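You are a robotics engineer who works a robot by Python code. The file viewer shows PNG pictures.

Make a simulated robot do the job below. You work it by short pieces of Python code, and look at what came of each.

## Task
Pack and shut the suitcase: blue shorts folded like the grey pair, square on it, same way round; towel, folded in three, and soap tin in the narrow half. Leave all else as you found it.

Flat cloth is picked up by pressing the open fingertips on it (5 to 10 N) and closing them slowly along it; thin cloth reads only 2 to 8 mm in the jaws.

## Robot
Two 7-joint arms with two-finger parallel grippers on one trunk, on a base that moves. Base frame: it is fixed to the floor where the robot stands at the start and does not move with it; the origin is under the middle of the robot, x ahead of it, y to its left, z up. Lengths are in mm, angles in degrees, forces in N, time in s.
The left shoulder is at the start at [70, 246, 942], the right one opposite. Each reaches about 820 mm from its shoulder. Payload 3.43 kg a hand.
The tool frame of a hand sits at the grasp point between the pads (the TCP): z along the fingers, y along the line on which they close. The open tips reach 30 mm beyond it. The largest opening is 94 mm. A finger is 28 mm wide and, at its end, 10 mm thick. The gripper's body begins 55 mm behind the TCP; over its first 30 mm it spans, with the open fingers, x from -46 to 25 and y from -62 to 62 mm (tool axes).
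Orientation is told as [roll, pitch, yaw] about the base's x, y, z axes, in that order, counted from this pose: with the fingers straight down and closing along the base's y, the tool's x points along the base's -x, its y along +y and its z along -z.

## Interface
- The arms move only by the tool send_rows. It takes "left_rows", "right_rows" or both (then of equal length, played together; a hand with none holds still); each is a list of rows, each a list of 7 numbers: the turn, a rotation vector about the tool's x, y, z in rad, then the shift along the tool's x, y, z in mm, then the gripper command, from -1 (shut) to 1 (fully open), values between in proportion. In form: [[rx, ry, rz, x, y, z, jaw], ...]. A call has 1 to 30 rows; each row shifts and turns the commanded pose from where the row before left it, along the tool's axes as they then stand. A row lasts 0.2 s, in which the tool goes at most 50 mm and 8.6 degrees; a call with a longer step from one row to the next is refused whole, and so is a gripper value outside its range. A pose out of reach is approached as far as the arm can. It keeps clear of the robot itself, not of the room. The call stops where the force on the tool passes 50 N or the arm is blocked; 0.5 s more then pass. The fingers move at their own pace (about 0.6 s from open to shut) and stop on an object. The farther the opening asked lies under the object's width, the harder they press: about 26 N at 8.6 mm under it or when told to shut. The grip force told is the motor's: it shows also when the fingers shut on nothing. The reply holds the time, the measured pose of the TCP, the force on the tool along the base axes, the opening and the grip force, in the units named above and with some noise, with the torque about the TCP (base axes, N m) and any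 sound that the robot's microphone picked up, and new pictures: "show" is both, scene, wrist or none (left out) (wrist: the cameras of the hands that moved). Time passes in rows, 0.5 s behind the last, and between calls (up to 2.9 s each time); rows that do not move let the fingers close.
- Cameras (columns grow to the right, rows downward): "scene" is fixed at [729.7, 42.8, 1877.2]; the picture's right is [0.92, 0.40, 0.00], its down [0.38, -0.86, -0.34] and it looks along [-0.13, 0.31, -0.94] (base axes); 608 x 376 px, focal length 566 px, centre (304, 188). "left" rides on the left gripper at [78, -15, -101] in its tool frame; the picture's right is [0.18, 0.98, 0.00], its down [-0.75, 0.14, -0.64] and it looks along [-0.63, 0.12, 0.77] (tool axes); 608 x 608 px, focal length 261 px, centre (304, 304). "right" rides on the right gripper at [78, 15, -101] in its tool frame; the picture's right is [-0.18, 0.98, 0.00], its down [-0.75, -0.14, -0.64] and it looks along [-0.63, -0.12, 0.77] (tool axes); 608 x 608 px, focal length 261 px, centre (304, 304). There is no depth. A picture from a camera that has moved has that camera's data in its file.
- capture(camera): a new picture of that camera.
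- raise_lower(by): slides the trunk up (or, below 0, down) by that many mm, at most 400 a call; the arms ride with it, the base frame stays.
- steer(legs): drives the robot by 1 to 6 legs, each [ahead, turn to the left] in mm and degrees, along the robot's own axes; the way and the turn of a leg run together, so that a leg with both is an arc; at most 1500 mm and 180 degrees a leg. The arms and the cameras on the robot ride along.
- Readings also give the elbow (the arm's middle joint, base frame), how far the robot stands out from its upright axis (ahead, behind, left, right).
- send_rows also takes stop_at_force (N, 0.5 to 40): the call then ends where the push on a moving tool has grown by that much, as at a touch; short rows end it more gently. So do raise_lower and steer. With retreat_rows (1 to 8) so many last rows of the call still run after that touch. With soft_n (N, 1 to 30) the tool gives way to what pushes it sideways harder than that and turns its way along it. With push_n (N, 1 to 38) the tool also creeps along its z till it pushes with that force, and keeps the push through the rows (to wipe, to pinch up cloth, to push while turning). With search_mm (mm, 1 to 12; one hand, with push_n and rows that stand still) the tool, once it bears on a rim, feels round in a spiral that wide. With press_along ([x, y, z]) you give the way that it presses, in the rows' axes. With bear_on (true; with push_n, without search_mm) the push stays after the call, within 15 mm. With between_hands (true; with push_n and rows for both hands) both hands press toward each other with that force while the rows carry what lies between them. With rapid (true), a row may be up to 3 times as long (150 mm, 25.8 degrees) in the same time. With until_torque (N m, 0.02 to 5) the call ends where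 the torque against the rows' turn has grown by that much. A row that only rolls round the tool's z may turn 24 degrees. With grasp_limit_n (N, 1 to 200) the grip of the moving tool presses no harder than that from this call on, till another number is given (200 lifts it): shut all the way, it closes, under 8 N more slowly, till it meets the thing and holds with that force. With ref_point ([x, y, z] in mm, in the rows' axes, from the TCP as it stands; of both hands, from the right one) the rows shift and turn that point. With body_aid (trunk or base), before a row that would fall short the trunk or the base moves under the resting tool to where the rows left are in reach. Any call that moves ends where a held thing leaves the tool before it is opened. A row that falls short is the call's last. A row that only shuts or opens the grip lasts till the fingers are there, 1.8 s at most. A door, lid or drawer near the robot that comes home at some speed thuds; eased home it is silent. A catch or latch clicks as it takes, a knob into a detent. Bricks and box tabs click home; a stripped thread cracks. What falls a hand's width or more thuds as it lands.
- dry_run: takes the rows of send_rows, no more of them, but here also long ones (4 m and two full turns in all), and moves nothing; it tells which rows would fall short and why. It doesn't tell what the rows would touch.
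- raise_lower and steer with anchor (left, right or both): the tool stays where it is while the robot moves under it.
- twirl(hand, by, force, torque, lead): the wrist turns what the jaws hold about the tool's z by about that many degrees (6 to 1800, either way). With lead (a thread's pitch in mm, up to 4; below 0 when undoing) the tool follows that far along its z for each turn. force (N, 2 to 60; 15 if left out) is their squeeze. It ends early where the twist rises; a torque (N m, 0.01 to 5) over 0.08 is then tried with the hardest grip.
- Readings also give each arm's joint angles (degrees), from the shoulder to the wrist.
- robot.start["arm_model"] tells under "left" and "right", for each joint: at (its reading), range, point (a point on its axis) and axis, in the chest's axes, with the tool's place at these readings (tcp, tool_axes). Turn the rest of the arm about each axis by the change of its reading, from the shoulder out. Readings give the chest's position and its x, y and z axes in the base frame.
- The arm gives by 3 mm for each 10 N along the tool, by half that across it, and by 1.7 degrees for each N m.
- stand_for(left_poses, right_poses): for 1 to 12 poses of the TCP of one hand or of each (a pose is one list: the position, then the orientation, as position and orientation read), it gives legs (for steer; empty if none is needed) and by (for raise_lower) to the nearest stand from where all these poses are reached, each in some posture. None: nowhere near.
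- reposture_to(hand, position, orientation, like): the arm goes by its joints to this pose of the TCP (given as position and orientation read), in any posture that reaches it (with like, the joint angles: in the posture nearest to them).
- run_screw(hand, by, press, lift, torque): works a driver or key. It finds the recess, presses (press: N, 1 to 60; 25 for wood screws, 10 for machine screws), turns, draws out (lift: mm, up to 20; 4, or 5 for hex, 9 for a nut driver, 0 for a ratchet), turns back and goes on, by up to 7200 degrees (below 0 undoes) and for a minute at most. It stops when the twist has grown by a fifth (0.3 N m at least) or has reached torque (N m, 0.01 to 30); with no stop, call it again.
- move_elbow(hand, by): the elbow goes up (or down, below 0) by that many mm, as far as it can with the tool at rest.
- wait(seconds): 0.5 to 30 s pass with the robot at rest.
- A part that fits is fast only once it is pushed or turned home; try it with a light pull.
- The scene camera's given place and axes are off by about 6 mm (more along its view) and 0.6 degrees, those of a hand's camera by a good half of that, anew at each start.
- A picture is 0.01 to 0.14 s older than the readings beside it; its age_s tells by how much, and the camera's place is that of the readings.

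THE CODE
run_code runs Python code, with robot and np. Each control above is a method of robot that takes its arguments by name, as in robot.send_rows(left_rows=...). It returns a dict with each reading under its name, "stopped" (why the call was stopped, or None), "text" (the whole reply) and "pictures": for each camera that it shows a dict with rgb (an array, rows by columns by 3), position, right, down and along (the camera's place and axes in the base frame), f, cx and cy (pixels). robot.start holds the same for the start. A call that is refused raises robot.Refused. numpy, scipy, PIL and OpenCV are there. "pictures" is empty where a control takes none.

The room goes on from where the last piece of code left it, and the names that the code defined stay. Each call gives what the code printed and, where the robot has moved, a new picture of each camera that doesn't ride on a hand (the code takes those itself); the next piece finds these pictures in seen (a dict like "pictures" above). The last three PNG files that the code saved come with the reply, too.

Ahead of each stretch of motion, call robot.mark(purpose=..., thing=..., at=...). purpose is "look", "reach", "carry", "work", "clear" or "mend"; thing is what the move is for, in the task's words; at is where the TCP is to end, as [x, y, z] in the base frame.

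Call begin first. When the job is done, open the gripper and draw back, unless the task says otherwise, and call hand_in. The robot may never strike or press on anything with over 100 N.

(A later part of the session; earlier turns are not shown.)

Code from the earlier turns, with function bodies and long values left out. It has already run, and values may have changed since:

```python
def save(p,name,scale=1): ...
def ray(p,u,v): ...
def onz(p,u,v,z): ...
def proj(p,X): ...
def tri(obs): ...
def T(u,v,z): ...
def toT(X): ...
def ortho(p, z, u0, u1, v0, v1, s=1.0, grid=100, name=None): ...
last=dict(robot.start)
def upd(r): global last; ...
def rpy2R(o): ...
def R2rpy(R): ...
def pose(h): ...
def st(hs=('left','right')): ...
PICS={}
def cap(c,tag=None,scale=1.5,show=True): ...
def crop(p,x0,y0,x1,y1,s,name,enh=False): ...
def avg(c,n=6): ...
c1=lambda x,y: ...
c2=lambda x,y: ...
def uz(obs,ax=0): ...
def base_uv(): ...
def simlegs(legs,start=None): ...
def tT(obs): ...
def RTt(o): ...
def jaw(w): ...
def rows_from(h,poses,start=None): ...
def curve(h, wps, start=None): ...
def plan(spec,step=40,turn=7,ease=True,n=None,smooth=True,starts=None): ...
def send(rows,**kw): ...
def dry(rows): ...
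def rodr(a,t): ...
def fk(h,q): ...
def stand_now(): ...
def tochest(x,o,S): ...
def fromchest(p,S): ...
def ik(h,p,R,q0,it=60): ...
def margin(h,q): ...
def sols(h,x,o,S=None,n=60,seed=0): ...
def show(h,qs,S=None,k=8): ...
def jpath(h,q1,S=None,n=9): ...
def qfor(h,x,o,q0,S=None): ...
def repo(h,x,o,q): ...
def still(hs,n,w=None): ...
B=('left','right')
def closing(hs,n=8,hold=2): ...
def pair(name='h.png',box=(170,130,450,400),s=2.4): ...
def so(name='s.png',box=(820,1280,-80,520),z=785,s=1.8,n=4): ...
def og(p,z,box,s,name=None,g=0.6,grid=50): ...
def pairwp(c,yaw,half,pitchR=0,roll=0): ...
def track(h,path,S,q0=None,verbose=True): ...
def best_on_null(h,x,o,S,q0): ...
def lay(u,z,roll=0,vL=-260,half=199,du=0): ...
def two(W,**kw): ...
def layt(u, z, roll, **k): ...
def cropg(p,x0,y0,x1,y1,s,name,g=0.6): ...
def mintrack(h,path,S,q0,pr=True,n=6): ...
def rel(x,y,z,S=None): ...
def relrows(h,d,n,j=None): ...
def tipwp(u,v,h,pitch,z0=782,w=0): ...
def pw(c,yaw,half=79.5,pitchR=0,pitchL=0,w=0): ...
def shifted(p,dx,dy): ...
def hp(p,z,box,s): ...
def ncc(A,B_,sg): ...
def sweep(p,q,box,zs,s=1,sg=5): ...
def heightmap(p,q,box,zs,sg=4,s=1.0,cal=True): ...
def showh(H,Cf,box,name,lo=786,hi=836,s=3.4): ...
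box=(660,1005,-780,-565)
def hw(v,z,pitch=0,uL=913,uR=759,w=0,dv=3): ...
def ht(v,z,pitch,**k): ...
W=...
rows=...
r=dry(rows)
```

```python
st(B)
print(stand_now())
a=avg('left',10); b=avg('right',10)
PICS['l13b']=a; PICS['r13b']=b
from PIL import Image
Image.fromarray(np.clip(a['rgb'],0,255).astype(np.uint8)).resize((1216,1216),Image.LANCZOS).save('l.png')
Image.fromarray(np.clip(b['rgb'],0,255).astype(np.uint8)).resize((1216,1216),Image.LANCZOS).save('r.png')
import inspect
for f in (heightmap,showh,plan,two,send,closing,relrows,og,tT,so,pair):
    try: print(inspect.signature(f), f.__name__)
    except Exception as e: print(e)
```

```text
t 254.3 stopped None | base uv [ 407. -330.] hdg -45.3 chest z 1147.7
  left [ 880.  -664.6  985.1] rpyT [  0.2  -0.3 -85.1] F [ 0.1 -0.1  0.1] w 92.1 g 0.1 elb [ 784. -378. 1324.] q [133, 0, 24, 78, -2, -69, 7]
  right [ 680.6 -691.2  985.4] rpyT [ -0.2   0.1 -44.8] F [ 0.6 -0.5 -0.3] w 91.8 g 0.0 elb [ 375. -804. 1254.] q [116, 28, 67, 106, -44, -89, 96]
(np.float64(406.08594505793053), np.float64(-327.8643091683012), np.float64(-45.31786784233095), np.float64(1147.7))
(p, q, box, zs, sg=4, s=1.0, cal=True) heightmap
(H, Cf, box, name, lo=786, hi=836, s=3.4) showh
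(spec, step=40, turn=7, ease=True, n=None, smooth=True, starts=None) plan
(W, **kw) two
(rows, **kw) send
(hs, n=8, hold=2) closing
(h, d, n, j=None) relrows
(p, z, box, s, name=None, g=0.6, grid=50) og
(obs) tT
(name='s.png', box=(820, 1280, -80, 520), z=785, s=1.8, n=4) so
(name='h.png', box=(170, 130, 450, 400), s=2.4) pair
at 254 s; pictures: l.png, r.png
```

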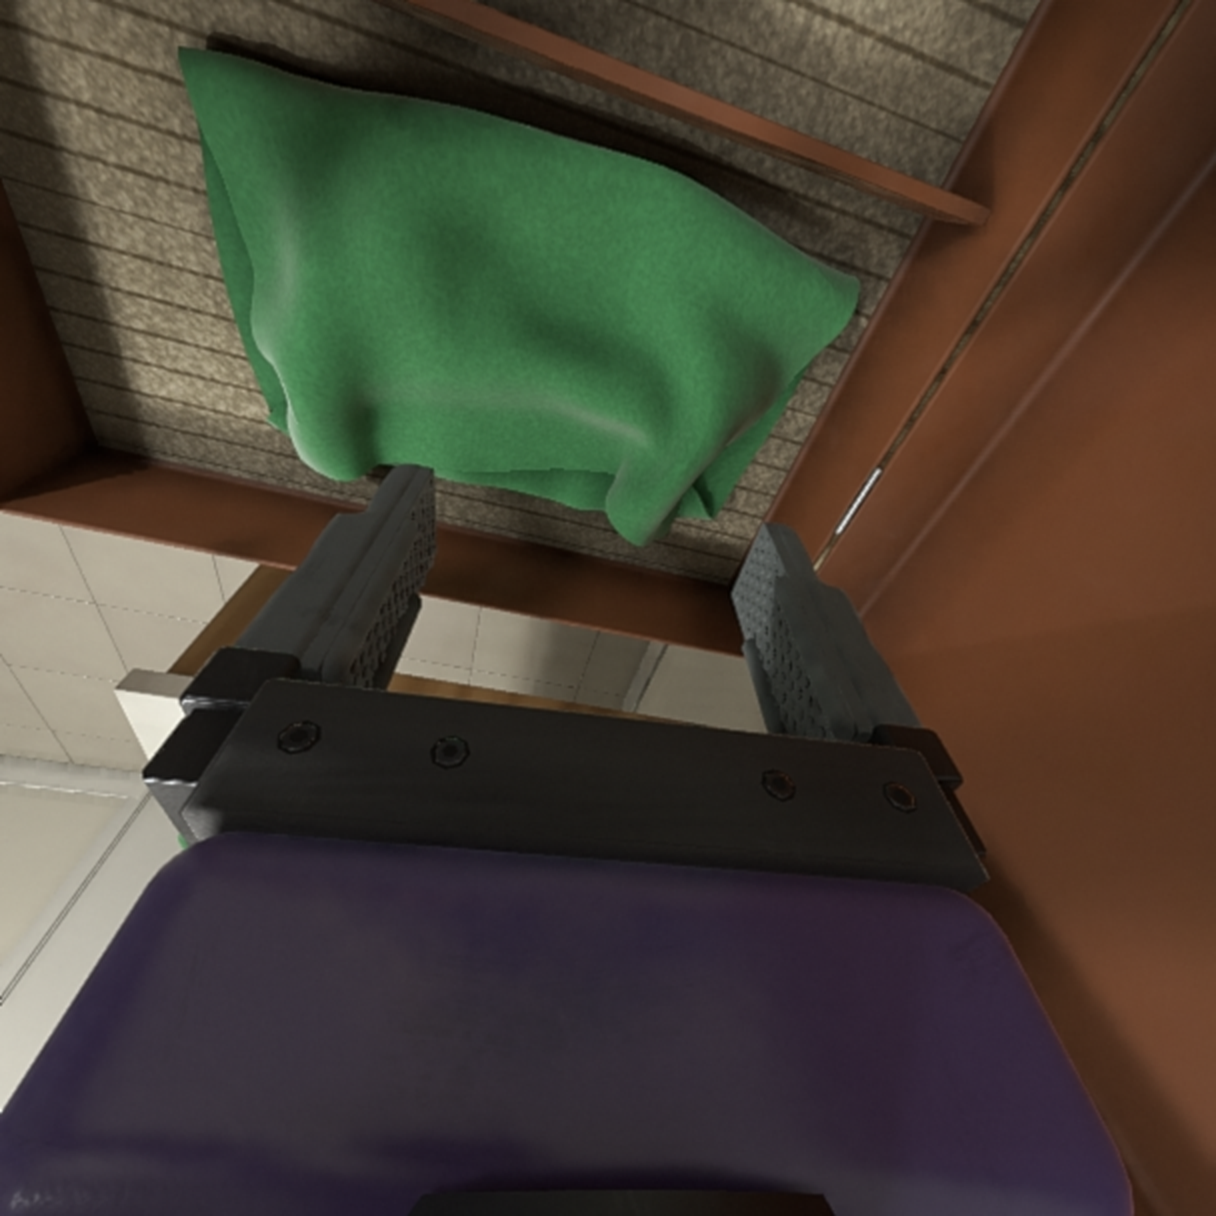

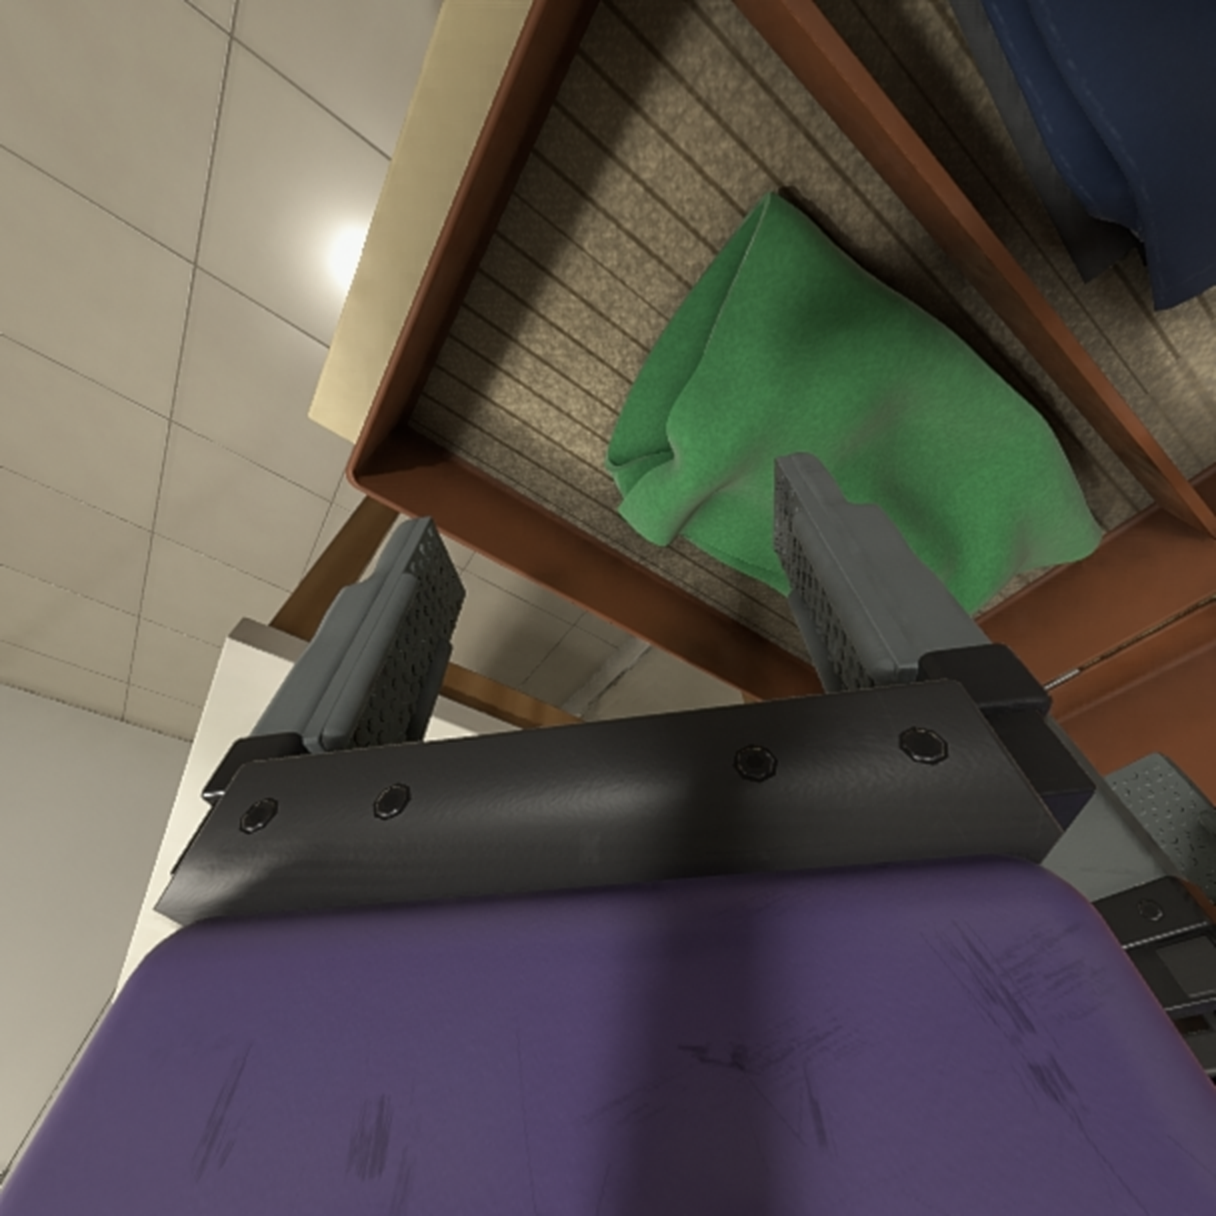

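```python
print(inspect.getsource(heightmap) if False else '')
box=(660,1005,-780,-565); zs=np.arange(780,850,.75)
H,Cf=heightmap(a,b,box,zs)
showh(H,Cf,box,'hm.png')
og(a,800,box,3.4,'ol.png')
og(b,800,box,3.4,'or.png')
```

```text

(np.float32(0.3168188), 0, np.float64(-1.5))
at 254 s; pictures: hm.png, ol.png, or.png
```

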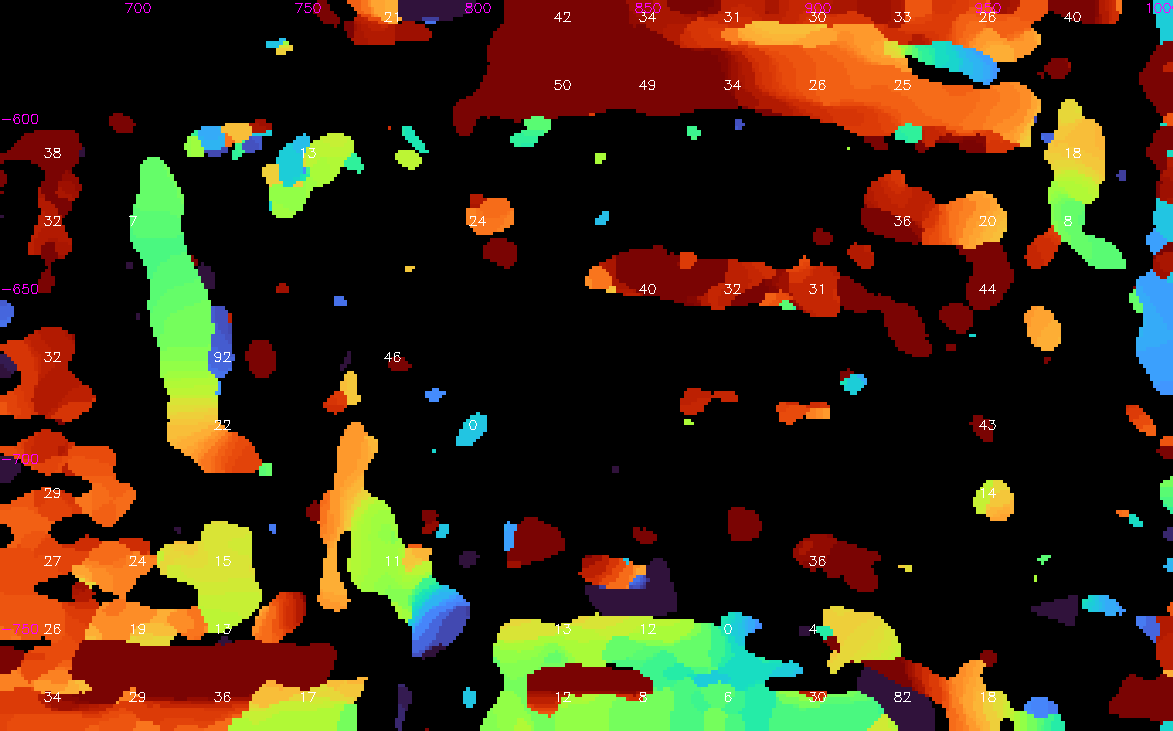

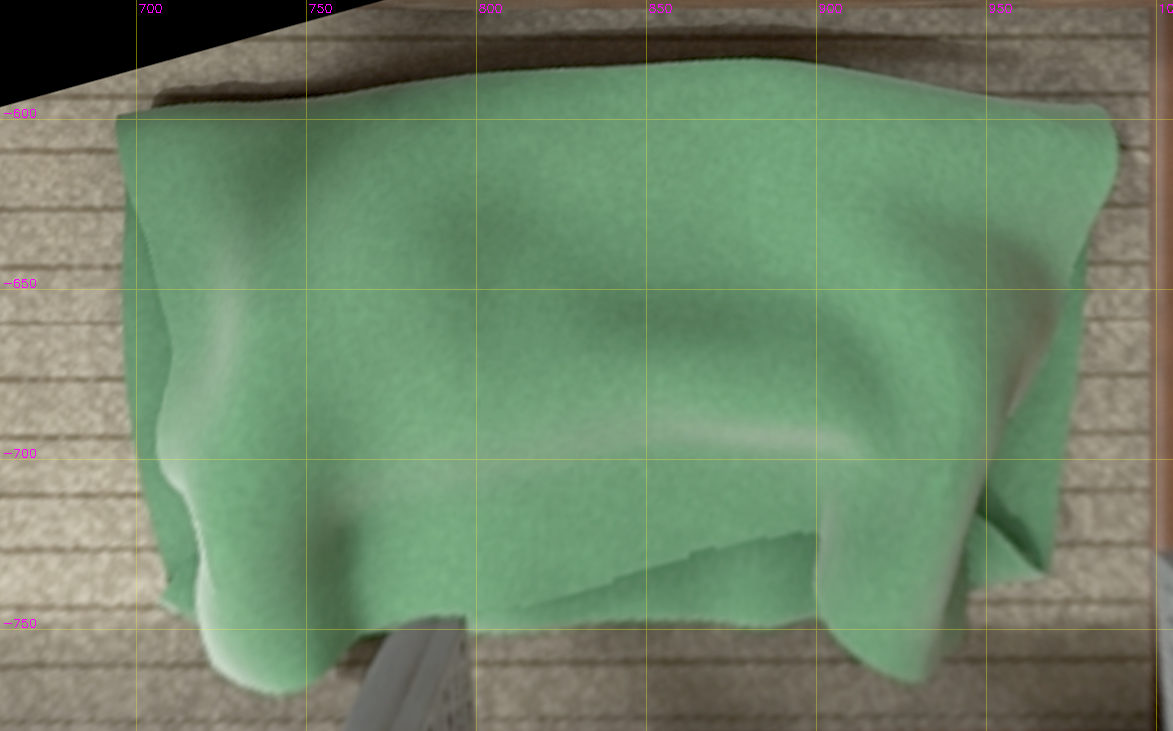

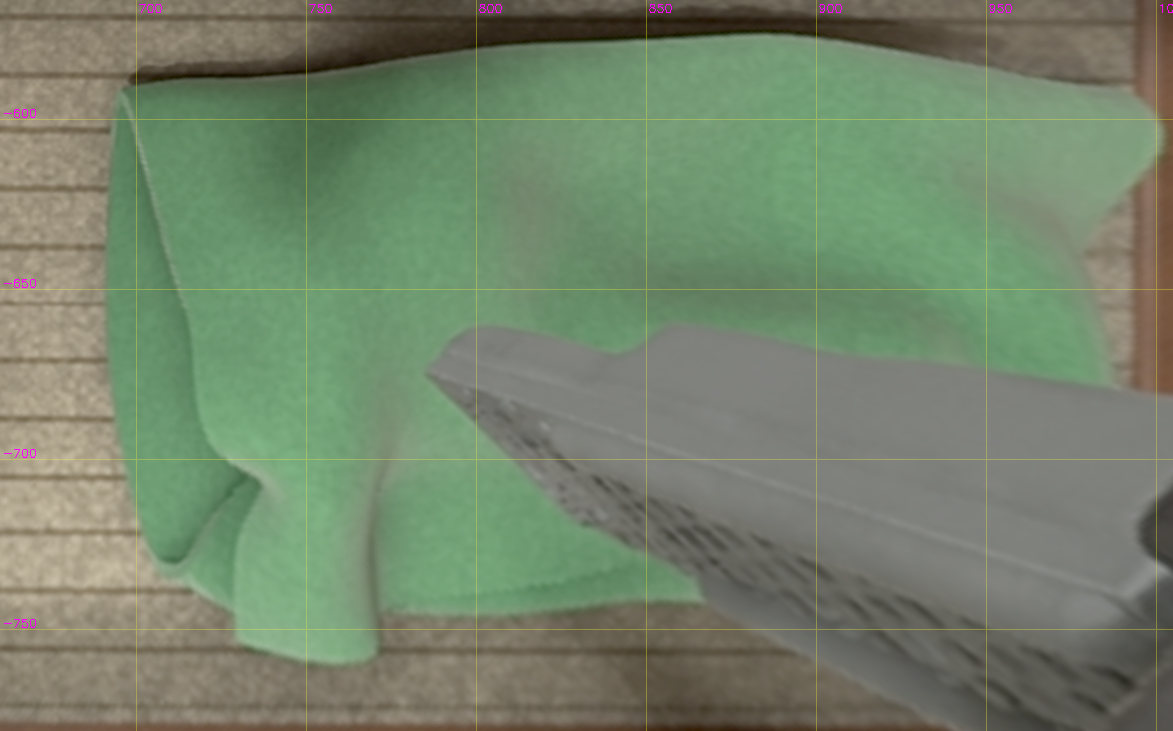

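```python
robot.mark(purpose='reach',thing='towel',at=T(918,-675,985).tolist())
rows=two([(((918,-675,985),(0,0,-85),None),((715,-700,985),(0,0,-45),None))])
r=dry(rows); print(r['text'][:300])
if 'short' not in r['text']:
    send(rows); st(B)
    a2=avg('left',10); b2=avg('right',10)
    PICS['l14']=a2; PICS['r14']=b2
    H,Cf=heightmap(a,a2,box,zs); showh(H,Cf,box,'hm.png')
    H2,Cf2=heightmap(b,b2,box,zs); showh(H2,Cf2,box,'hm2.png')
```

```text
1 rows: every row is in reach
every row is in reach
left joints allow a turn about the tool's z of: [210.0, -150.0]
right joints allow a turn about the tool's z of: [130.0, -310.0]
t 255.1 stopped None | base uv [ 407. -330.] hdg -45.4 chest z 1147.0
  left [ 917.8 -675.4  985.2] rpyT [ -0.3   0.3 -85.2] F [-0.2 -0.1 -0.5] w 92.1 g 0.1 elb [ 799. -388. 1298.] q [126, 1, 24, 67, 0, -76, 5]
  right [ 714.6 -699.3  985. ] rpyT [ -0.3   0.2 -44.8] F [-0.3  0.2 -0.2] w 91.8 g 0.2 elb [ 402. -796. 1244.] q [113, 22, 69, 96, -43, -91, 94]
(np.float32(0.76173145), 0, np.float64(0.5))
(np.float32(0.677231), 0, np.float64(0.0))
at 255 s; pictures: scene, hm.png, hm2.png
```

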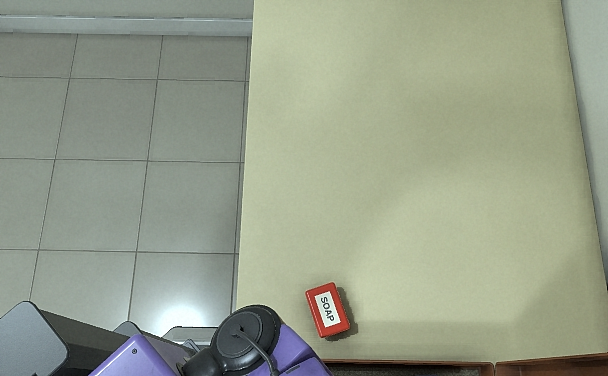

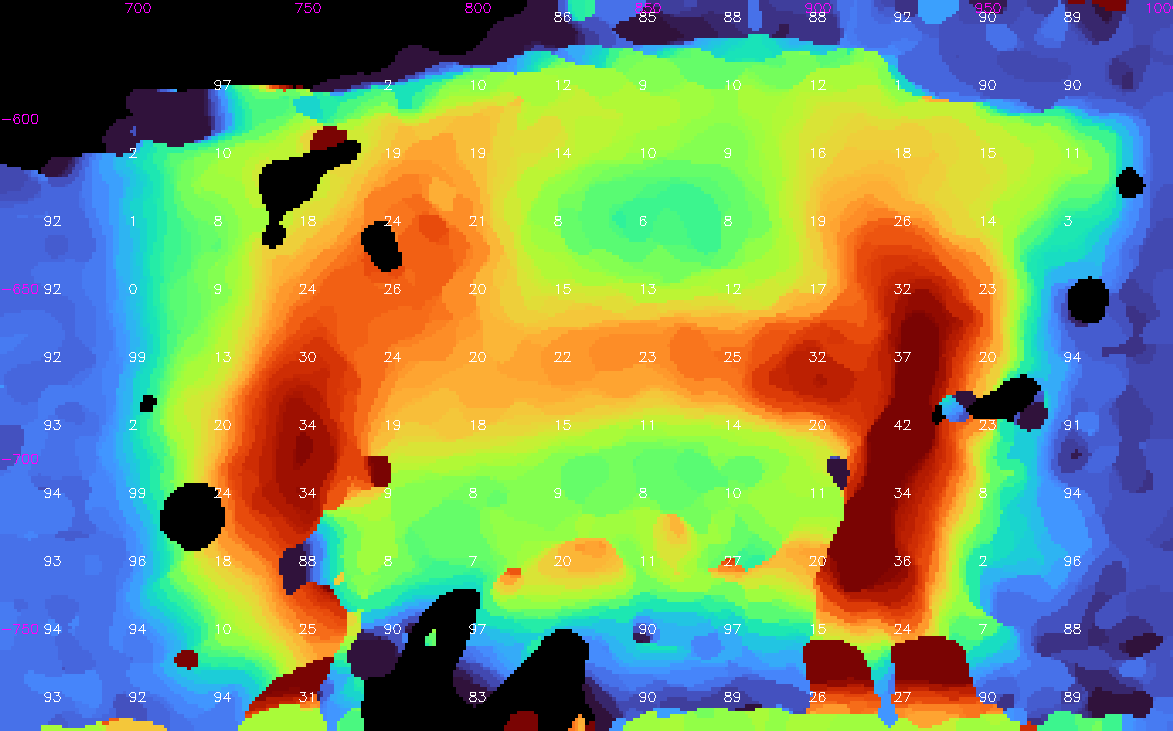

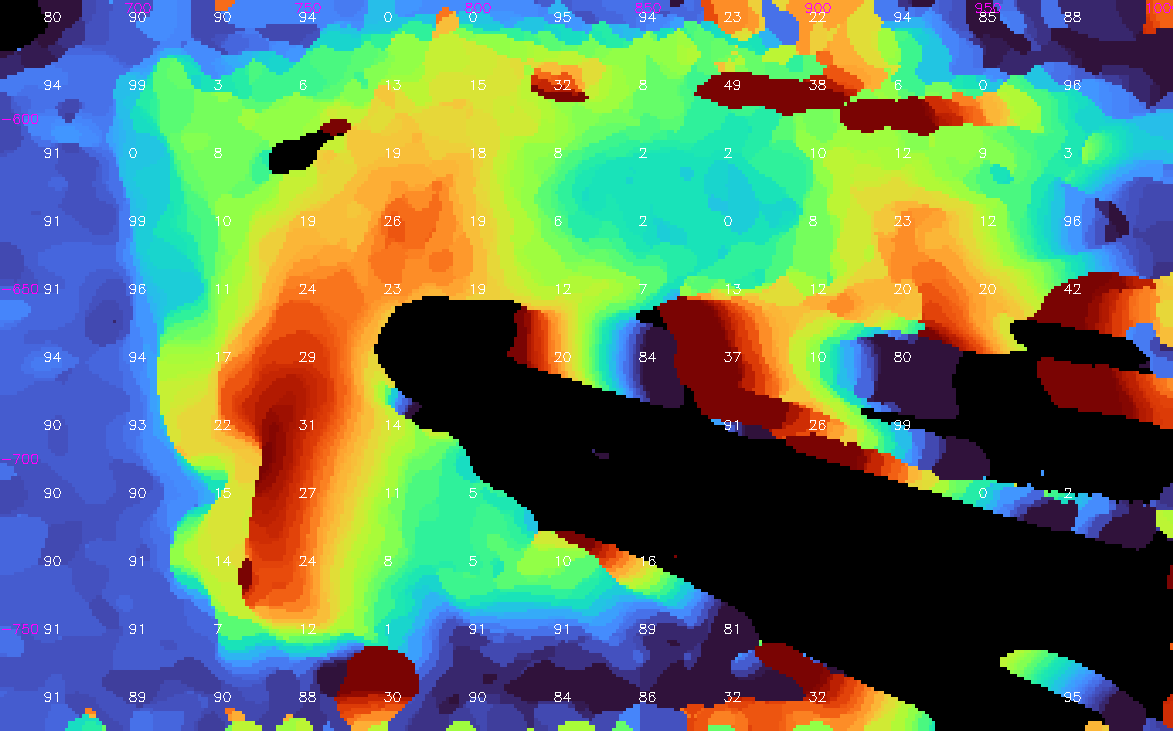

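```python
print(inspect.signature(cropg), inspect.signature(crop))
for nm,p,pt in (('a',b2,(740,-725,815)),('b',a2,(920,-725,820)),('c',a2,(740,-725,815))):
    x,y=proj(p,T(*pt))[:2]; print(nm,x,y)
    x=int(x);y=int(y)
    cropg(p,max(0,x-75),max(0,y-75),x+75,y+55,7,nm+'.png',0.7)
```

```text
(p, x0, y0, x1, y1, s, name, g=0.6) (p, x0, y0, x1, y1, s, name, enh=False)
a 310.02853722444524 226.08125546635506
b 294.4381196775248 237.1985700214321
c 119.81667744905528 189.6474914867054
at 255 s; pictures: a.png, b.png, c.png
```

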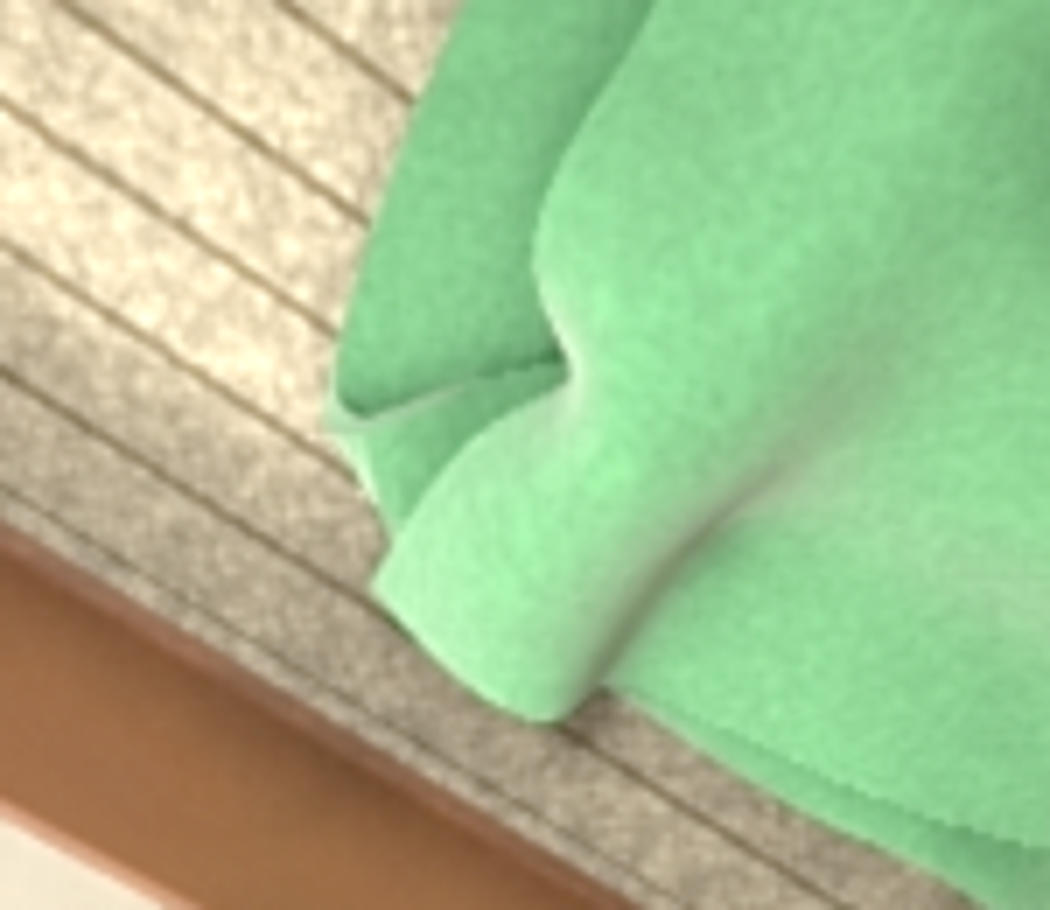

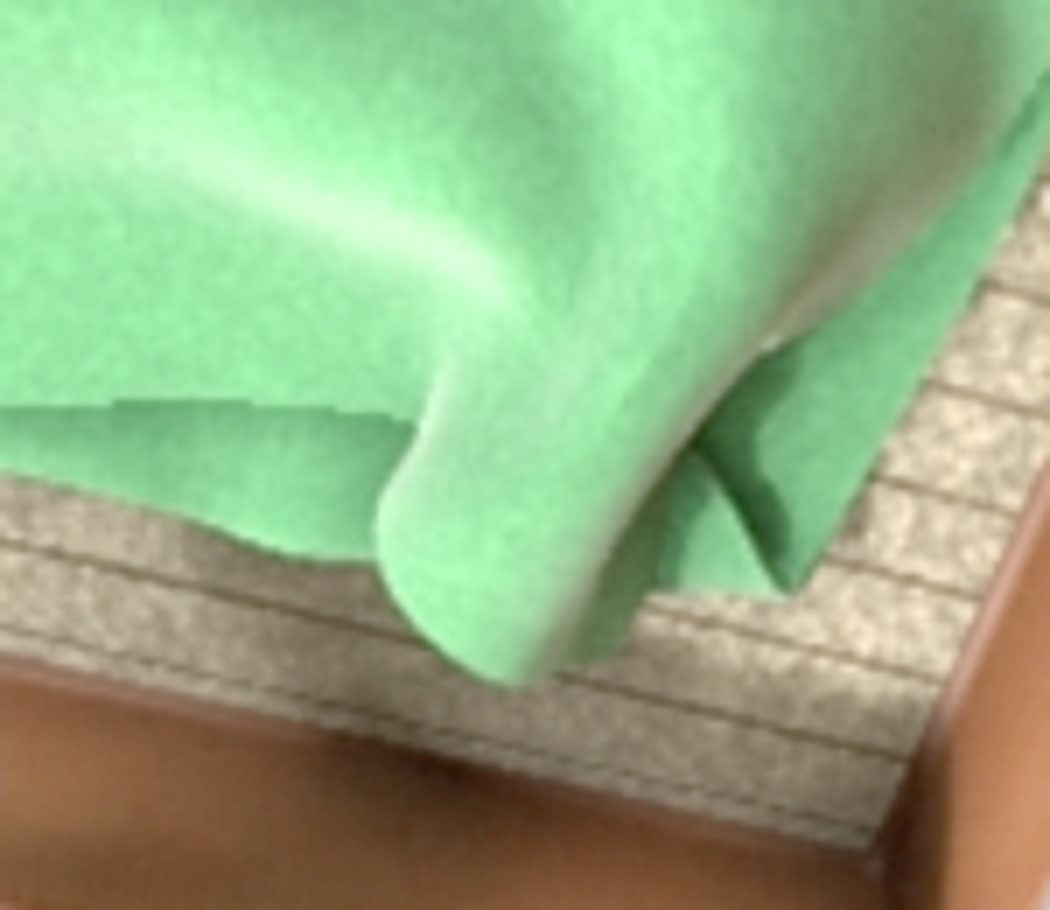

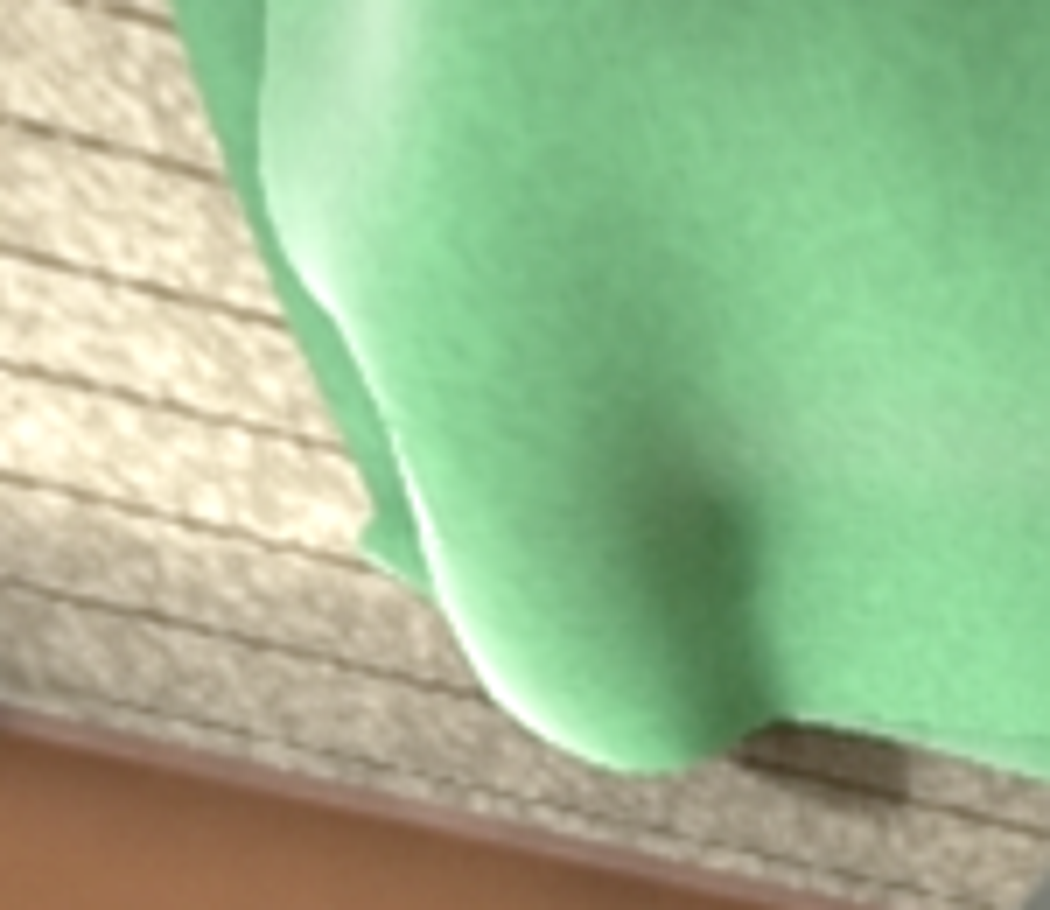

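```python
st(B)
# near pleat end: top of the arch's end in right(a) and left(c) crops
def P(p,pt,cx,cy):
    x,y=proj(p,T(*pt))[:2]; x=int(x);y=int(y)
    return (p,max(0,x-75)+cx/7,max(0,y-75)+cy/7,1)
print('near end',tT([P(b2,(740,-725,815),535,718),P(a2,(740,-725,815),620,770)]))
print('near corner',tT([P(b2,(740,-725,815),378,590),P(a2,(740,-725,815),440,600)]))
print('foldB near corner',tT([P(b2,(740,-725,815),335,425),P(a2,(740,-725,815),365,545)]))
for z in (820,826,832,838):
    q=P(a2,(920,-725,820),500,685); print(z,np.round(toT(onz(q[0],q[1],q[2],z)),0))
for lw,rw in [(((917,-742,840),(0,0,-90),60),((742,-742,838),(0,0,-90),60))]:
    rows=two([((( lw[0][0],lw[0][1],900),lw[1],lw[2]),((rw[0][0],rw[0][1],900),rw[1],rw[2])),(lw,rw)])
    print(dry(rows)['text'])
```

```text
t 255.1 stopped None | base uv [ 407. -330.] hdg -45.4 chest z 1147.0
  left [ 917.8 -675.4  985.2] rpyT [ -0.3   0.3 -85.2] F [-0.2 -0.1 -0.5] w 92.1 g 0.1 elb [ 799. -388. 1298.] q [126, 1, 24, 67, 0, -76, 5]
  right [ 714.6 -699.3  985. ] rpyT [ -0.3   0.2 -44.8] F [-0.3  0.2 -0.2] w 91.8 g 0.2 elb [ 402. -796. 1244.] q [113, 22, 69, 96, -43, -91, 94]
near end ([756.3, -747.5, 830.6], [np.float64(2.4), np.float64(2.9)])
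near corner ([726.1, -742.3, 816.7], [np.float64(3.0), np.float64(3.7)])
foldB near corner ([709.8, -735.5, 804.4], [np.float64(2.8), np.float64(3.3)])
820 [ 922. -754.  820.]
826 [ 922. -750.  826.]
832 [ 921. -747.  832.]
838 [ 921. -743.  838.]
10 rows: every row is in reach
every row is in reach
at 255 s; pictures: scene
```

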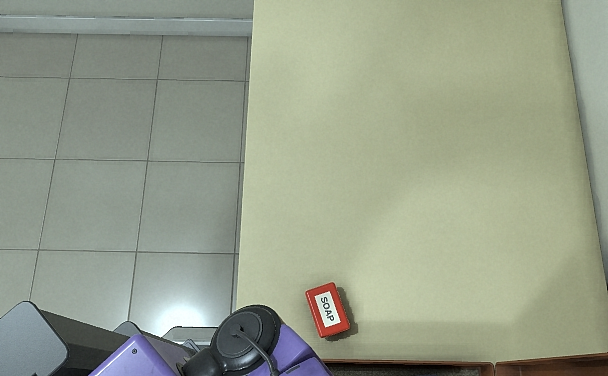

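```python
O=(0,0,-90)
def both(v,z,w=None,ul=945,ur=730,o=O): return (((ul,v,z),o,w),((ur,v,z),o,w))
S=stand_now()
ql=last['left_joints'] if 'left_joints' in last else None
print([k for k in last.keys()])
pathv=[(-742,900),(-742,840),(-700,900),(-620,940),(-560,930),(-600,1000),(-620,1100),(-620,1200),(-600,1270),(-745,1100),(-595,950),(-745,830)]
for h,u,q0 in (('left',945,[126,1,24,67,0,-76,5]),('right',730,[113,22,69,96,-43,-91,94])):
    for cz in (1147,1200,1258):
        S2=(S[0],S[1],S[2],cz)
        print(h,cz)
        try:
            out=mintrack(h,[((u,v,z),O) for v,z in pathv],S2,q0,pr=True,n=3)
        except Exception as e: print('ERR',e); break
```

```text
(down, up)', 'robot x, y, heading', 'stands out', 'chest position', 'chest axes', 'pictures', 'arm_model', "left joints allow a turn about the tool's z of", "right joints allow a turn about the tool's z of", 'left_mean force', 'right_mean force', 'left hand out of reach, approached as far as the arm can']
left 1147
   left [945, -742, 900] (0, 0, -90) True [94, -10, 25, 19, 2, -91, 1] m 13.0 elb [ 785. -451. 1142.]
   left [945, -742, 840] (0, 0, -90) False [90, -12, 12, 21, 11, -82, -4] m 11.0 elb [ 783. -451. 1120.]
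   left [945, -700, 900] (0, 0, -90) True [111, -7, 13, 51, 10, -72, -8] m 16.0 elb [ 794. -432. 1225.]
   left [945, -620, 940] (0, 0, -90) True [130, 0, 11, 78, 6, -61, -14] m 23.0 elb [ 795. -380. 1311.]
   left [945, -560, 930] (0, 0, -90) True [136, 4, 8, 92, 2, -53, -20] m 27.0 elb [ 798. -349. 1336.]
   left [945, -600, 1000] (0, 0, -90) True [139, 2, 11, 83, 8, -67, -14] m 25.0 elb [ 783. -351. 1347.]
   left [945, -620, 1100] (0, 0, -90) True [143, 2, 13, 72, 16, -86, -7] m 25.0 elb [ 768. -344. 1362.]
   left [945, -620, 1200] (0, 0, -90) True [145, 1, 15, 58, 25, -108, 2] m 24.0 elb [ 761. -340. 1369.]
   left [945, -600, 1270] (0, 0, -90) True [147, 2, 16, 48, 33, -124, 10] m 23.0 elb [ 760. -334. 1373.]
   left [945, -745, 1100] (0, 0, -90) False [117, -14, -2, 24, 43, -110, 4] m 9.0 elb [ 767. -441. 1246.]
   left [945, -595, 950] (0, 0, -90) True [135, -14, -6, 85, 34, -60, -34] m 9.0 elb [ 737. -408. 1326.]
   left [945, -745, 830] (0, 0, -90) False [91, -18, -17, 24, 39, -79, -11] m 5.0 elb [ 769. -459. 1123.]
left 1200
   left [945, -742, 900] (0, 0, -90) False [82, -13, 18, 5, 7, -93, -2] m 3.0 elb [ 769. -452. 1134.]
   left [945, -742, 840] (0, 0, -90) False [78, -14, -15, 7, 35, -84, -6] m 5.0 elb [ 774. -441. 1112.]
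   left [945, -700, 900] (0, 0, -90) True [104, -18, -11, 46, 37, -69, -20] m 5.0 elb [ 763. -461. 1239.]
   left [945, -620, 940] (0, 0, -90) True [124, -17, -8, 77, 37, -57, -35] m 6.0 elb [ 746. -438. 1330.]
   left [945, -560, 930] (0, 0, -90) True [129, -14, -8, 91, 36, -48, -45] m 9.0 elb [ 749. -420. 1355.]
   left [945, -600, 1000] (0, 0, -90) True [134, -16, -8, 84, 38, -61, -35] m 7.0 elb [ 730. -417. 1372.]
   left [945, -620, 1100] (0, 0, -90) True [141, -16, -7, 76, 40, -78, -25] m 7.0 elb [ 716. -399. 1398.]
   left [945, -620, 1200] (0, 0, -90) True [146, -13, -6, 66, 44, -96, -16] m 10.0 elb [ 714. -378. 1418.]
   left [945, -600, 1270] (0, 0, -90) True [150, -10, -6, 61, 47, -109, -10] m 13.0 elb [ 714. -358. 1433.]
   left [945, -745, 1100] (0, 0, -90) False [107, -15, -9, 16, 48, -110, 4] m 8.0 elb [ 772. -453. 1256.]
   left [945, -595, 950] (0, 0, -90) True [128, -18, -11, 84, 42, -56, -41] m 5.0 elb [ 735. -434. 1346.]
   left [945, -745, 830] (0, 0, -90) False [76, -14, -24, 5, 43, -84, -6] m 3.0 elb [ 775. -438. 1105.]
left 1258
   left [945, -742, 900] (0, 0, -90) False [77, -13, 12, 4, 10, -86, -4] m 2.0 elb [ 767. -443. 1164.]
   left [945, -742, 840] (0, 0, -90) False [71, -13, -20, 4, 35, -79, -7] m 2.0 elb [ 772. -430. 1141.]
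   left [945, -700, 900] (0, 0, -90) True [93, -20, -21, 37, 44, -68, -21] m 3.0 elb [ 763. -463. 1243.]
   left [945, -620, 940] (0, 0, -90) True [115, -20, -14, 73, 44, -53, -40] m 3.0 elb [ 747. -456. 1346.]
   left [945, -560, 930] (0, 0, -90) True [119, -17, -12, 87, 44, -44, -51] m 6.0 elb [ 754. -443. 1370.]
   left [945, -600, 1000] (0, 0, -90) True [126, -20, -12, 82, 44, -56, -41] m 3.0 elb [ 732. -440. 1395.]
   left [945, -620, 1100] (0, 0, -90) True [135, -20, -12, 78, 46, -71, -32] m 3.0 elb [ 713. -423. 1432.]
   left [945, -620, 1200] (0, 0, -90) True [143, -18, -11, 73, 47, -87, -24] m 5.0 elb [ 703. -399. 1462.]
   left [945, -600, 1270] (0, 0, -90) True [149, -16, -11, 70, 49, -97, -20] m 7.0 elb [ 697. -375. 1484.]
   left [945, -745, 1100] (0, 0, -90) True [102, -16, -12, 17, 48, -103, 0] m 7.0 elb [ 772. -457. 1288.]
   left [945, -595, 950] (0, 0, -90) True [119, -19, -12, 81, 43, -50, -44] m 4.0 elb [ 746. -448. 1367.]
   left [945, -745, 830] (0, 0, -90) False [70, -14, -29, 4, 43, -77, -8] m 2.0 elb [ 773. -428. 1138.]
right 1147
   right [730, -742, 900] (0, 0, -90) True [108, 18, 57, 87, -48, -77, 126] m 41.0 elb [ 425. -791. 1221.]
   right [730, -742, 840] (0, 0, -90) True [102, 16, 55, 84, -54, -71, 125] m 39.0 elb [ 438. -791. 1188.]
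   right [730, -700, 900] (0, 0, -90) True [110, 15, 57, 92, -49, -75, 132] m 38.0 elb [ 435. -782. 1229.]
   right [730, -620, 940] (0, 0, -90) True [116, 9, 61, 98, -44, -76, 142] m 30.0 elb [ 452. -755. 1262.]
   right [730, -560, 930] (0, 0, -90) True [117, 2, 62, 99, -44, -73, 149] m 23.0 elb [ 477. -728. 1264.]
   right [730, -600, 1000] (0, 0, -90) True [122, 9, 66, 98, -35, -83, 145] m 27.0 elb [ 443. -743. 1291.]
   right [730, -620, 1100] (0, 0, -90) True [130, 12, 70, 92, -21, -97, 144] m 28.0 elb [ 416. -735. 1325.]
   right [730, -620, 1200] (0, 0, -90) True [138, 9, 72, 80, -6, -113, 146] m 26.0 elb [ 408. -708. 1355.]
   right [730, -600, 1270] (0, 0, -90) True [143, 4, 73, 68, 7, -125, 150] m 22.0 elb [ 413. -672. 1375.]
   right [730, -745, 1100] (0, 0, -90) True [124, 20, 67, 82, -24, -104, 132] m 40.0 elb [ 395. -772. 1295.]
   right [730, -595, 950] (0, 0, -90) True [116, 8, 64, 99, -44, -79, 147] m 25.0 elb [ 458. -749. 1262.]
   right [730, -745, 830] (0, 0, -90) True [99, 17, 57, 83, -56, -72, 125] m 40.0 elb [ 436. -794. 1175.]
right 1200
   right [730, -742, 900] (0, 0, -90) True [102, 16, 56, 85, -54, -72, 125] m 39.0 elb [ 435. -792. 1244.]
   right [730, -742, 840] (0, 0, -90) True [95, 14, 54, 80, -59, -67, 123] m 37.0 elb [ 448. -787. 1208.]
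   right [730, -700, 900] (0, 0, -90) True [103, 13, 56, 89, -55, -70, 131] m 36.0 elb [ 447. -783. 1251.]
   right [730, -620, 940] (0, 0, -90) True [110, 8, 59, 96, -51, -72, 143] m 29.0 elb [ 465. -757. 1284.]
   right [730, -560, 930] (0, 0, -90) True [110, 0, 59, 97, -52, -69, 150] m 22.0 elb [ 492. -730. 1285.]
   right [730, -600, 1000] (0, 0, -90) True [116, 8, 63, 98, -43, -78, 145] m 27.0 elb [ 457. -749. 1317.]
   right [730, -620, 1100] (0, 0, -90) True [125, 12, 68, 95, -30, -90, 144] m 28.0 elb [ 426. -747. 1356.]
   right [730, -620, 1200] (0, 0, -90) True [133, 11, 72, 87, -15, -104, 145] m 27.0 elb [ 411. -725. 1391.]
   right [730, -600, 1270] (0, 0, -90) True [139, 7, 74, 78, -3, -115, 148] m 24.0 elb [ 411. -696. 1415.]
   right [730, -745, 1100] (0, 0, -90) True [119, 21, 66, 86, -32, -97, 131] m 41.0 elb [ 398. -783. 1327.]
   right [730, -595, 950] (0, 0, -90) True [110, 6, 62, 98, -51, -74, 147] m 25.0 elb [ 471. -752. 1284.]
   right [730, -745, 830] (0, 0, -90) True [92, 14, 56, 78, -61, -68, 123] m 37.0 elb [ 446. -788. 1194.]
right 1258
   right [730, -742, 900] (0, 0, -90) True [95, 14, 54, 80, -59, -67, 123] m 37.0 elb [ 447. -788. 1265.]
   right [730, -742, 840] (0, 0, -90) True [87, 11, 53, 72, -63, -62, 120] m 34.0 elb [ 459. -777. 1226.]
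   right [730, -700, 900] (0, 0, -90) True [96, 11, 54, 84, -61, -66, 130] m 34.0 elb [ 459. -779. 1272.]
   right [730, -620, 940] (0, 0, -90) True [103, 5, 56, 93, -59, -67, 143] m 28.0 elb [ 478. -757. 1306.]
   right [730, -560, 930] (0, 0, -90) True [102, -2, 56, 94, -60, -65, 151] m 21.0 elb [ 504. -729. 1303.]
   right [730, -600, 1000] (0, 0, -90) True [110, 6, 60, 97, -52, -72, 146] m 26.0 elb [ 472. -752. 1341.]
   right [730, -620, 1100] (0, 0, -90) True [119, 11, 66, 97, -38, -84, 144] m 28.0 elb [ 439. -756. 1388.]
   right [730, -620, 1200] (0, 0, -90) True [128, 12, 71, 93, -24, -97, 145] m 27.0 elb [ 419. -741. 1428.]
   right [730, -600, 1270] (0, 0, -90) True [134, 9, 74, 86, -13, -106, 147] m 25.0 elb [ 415. -716. 1455.]
   right [730, -745, 1100] (0, 0, -90) True [114, 21, 65, 88, -40, -90, 130] m 42.0 elb [ 405. -792. 1360.]
   right [730, -595, 950] (0, 0, -90) True [103, 4, 59, 95, -59, -70, 147] m 25.0 elb [ 484. -752. 1306.]
   right [730, -745, 830] (0, 0, -90) True [84, 11, 55, 70, -65, -63, 120] m 34.0 elb [ 457. -776. 1213.]
at 255 s; pictures: none, as the robot has not moved
```

```python
robot.mark(purpose='reach',thing='towel',at=T(745,-742,841).tolist())
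rows=two([(((916,-736,885),(0,0,-90),64),((745,-741,885),(0,0,-90),64))])
r=dry(rows); print(r['text'][:200])
if 'short' not in r['text']:
    send(rows); st(B)
    PICS['l15']=avg('left',6); PICS['r15']=avg('right',6)
    pair('h.png',box=(170,130,450,400),s=2.4)
    bx=(690,990,-785,-660)
    og(PICS['l15'],826,bx,3.8,'ol.png',grid=25); og(PICS['r15'],826,bx,3.8,'or.png',grid=25)
```

```text
8 rows: every row is in reach
every row is in reach
left joints allow a turn about the tool's z of: [190.0, -180.0]
right joints allow a turn about the tool's z of: [90.0, -310.0]
t 257.4 stopped None | base uv [ 407. -330.] hdg -45.4 chest z 1147.4
  left [ 916.8 -736.1  884. ] rpyT [  0.1  -0.1 -89.3] F [-0.2  0.4  0.1] w 65.7 g 0.1 elb [ 791. -445. 1185.] q [103, -9, 23, 39, -1, -78, 1]
  right [ 745.9 -741.4  884.8] rpyT [  0.1   0.4 -90.3] F [ 0.2  0.2 -0.6] w 63.5 g 0.1 elb [ 440. -786. 1207.] q [105, 15, 58, 83, -48, -76, 125]
at 257 s; pictures: scene, h.png, ol.png, or.png
```

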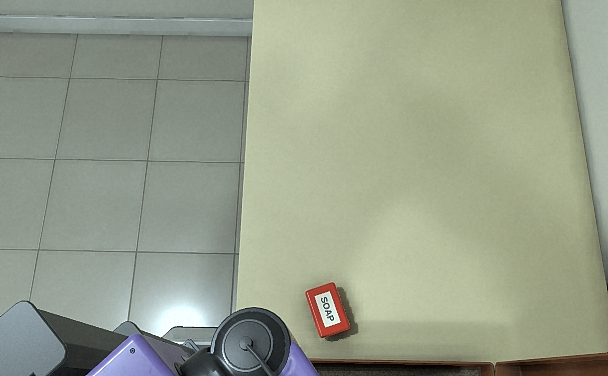

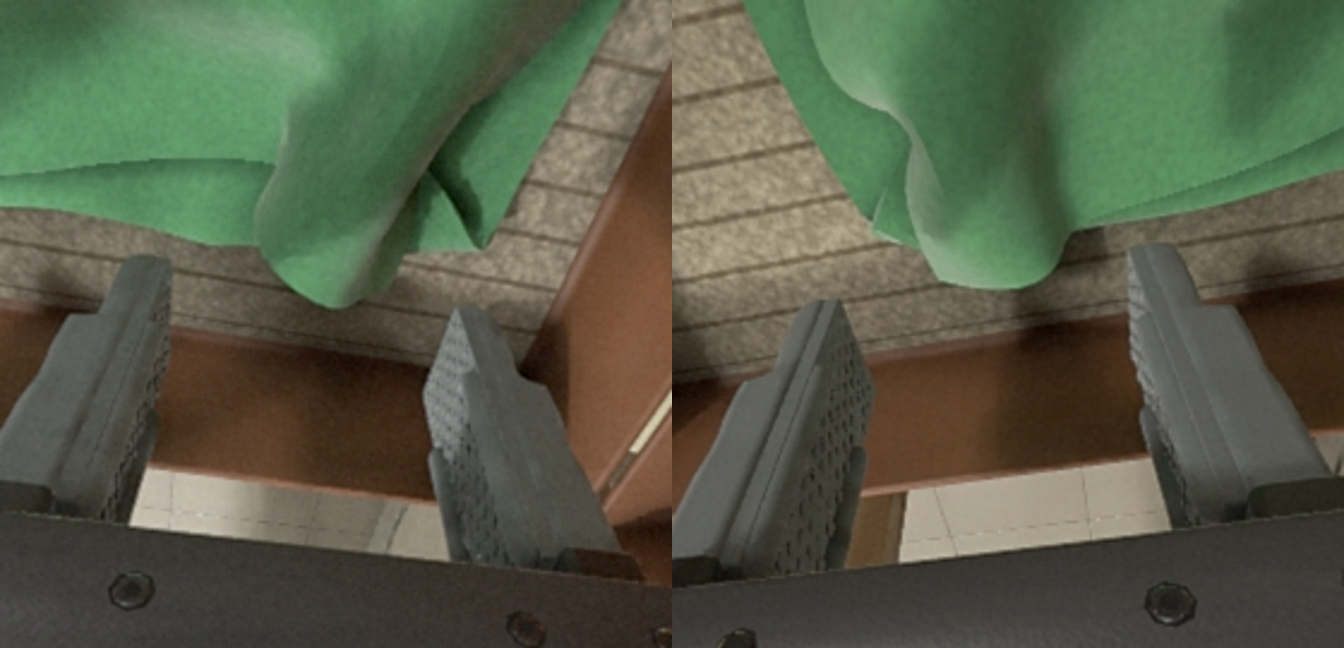

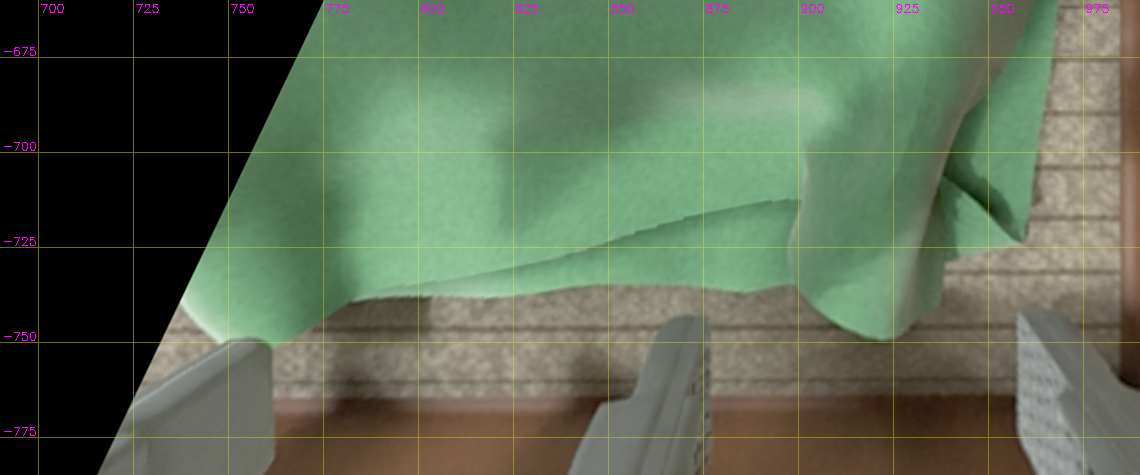

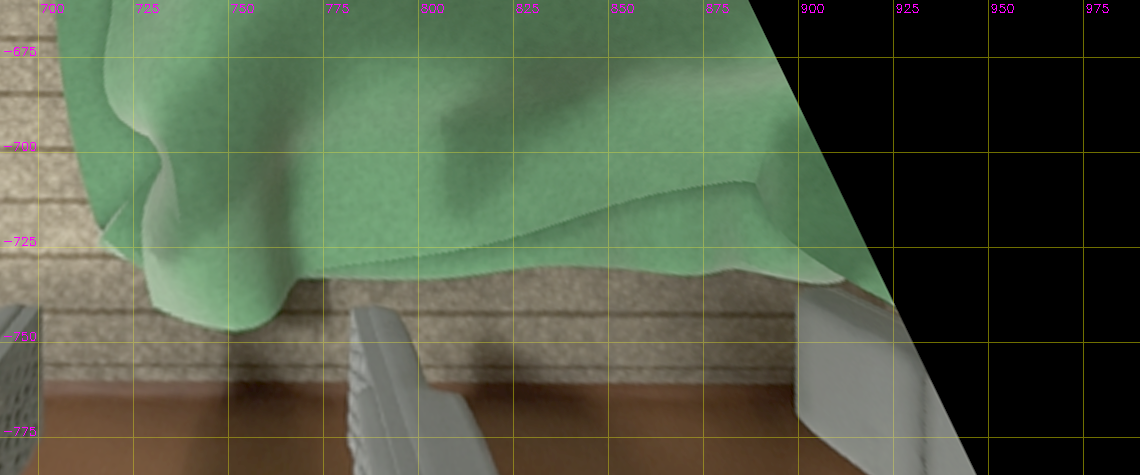

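```python
l=PICS['l15']; r_=PICS['r15']
for nm,p,pt in (('a',r_,(905,-725,820)),('b',l,(920,-725,820))):
    x,y=proj(p,T(*pt))[:2]; print(nm,x,y)
    x=int(x);y=int(y)
    cropg(p,max(0,x-80),max(0,y-70),min(608,x+70),y+70,6,nm+'.png',0.6)
bx=(870,990,-775,-680)
Hh,Cc=heightmap(a2,l,bx,np.arange(780,850,.5)); showh(Hh,Cc,bx,'hm.png',lo=790,hi=842,s=8)
```

```text
a 572.4431377007304 164.9344871577764
b 311.29712293501944 220.46718264648484
(np.float32(0.7282131), 0, np.float64(0.0))
at 257 s; pictures: a.png, b.png, hm.png
```

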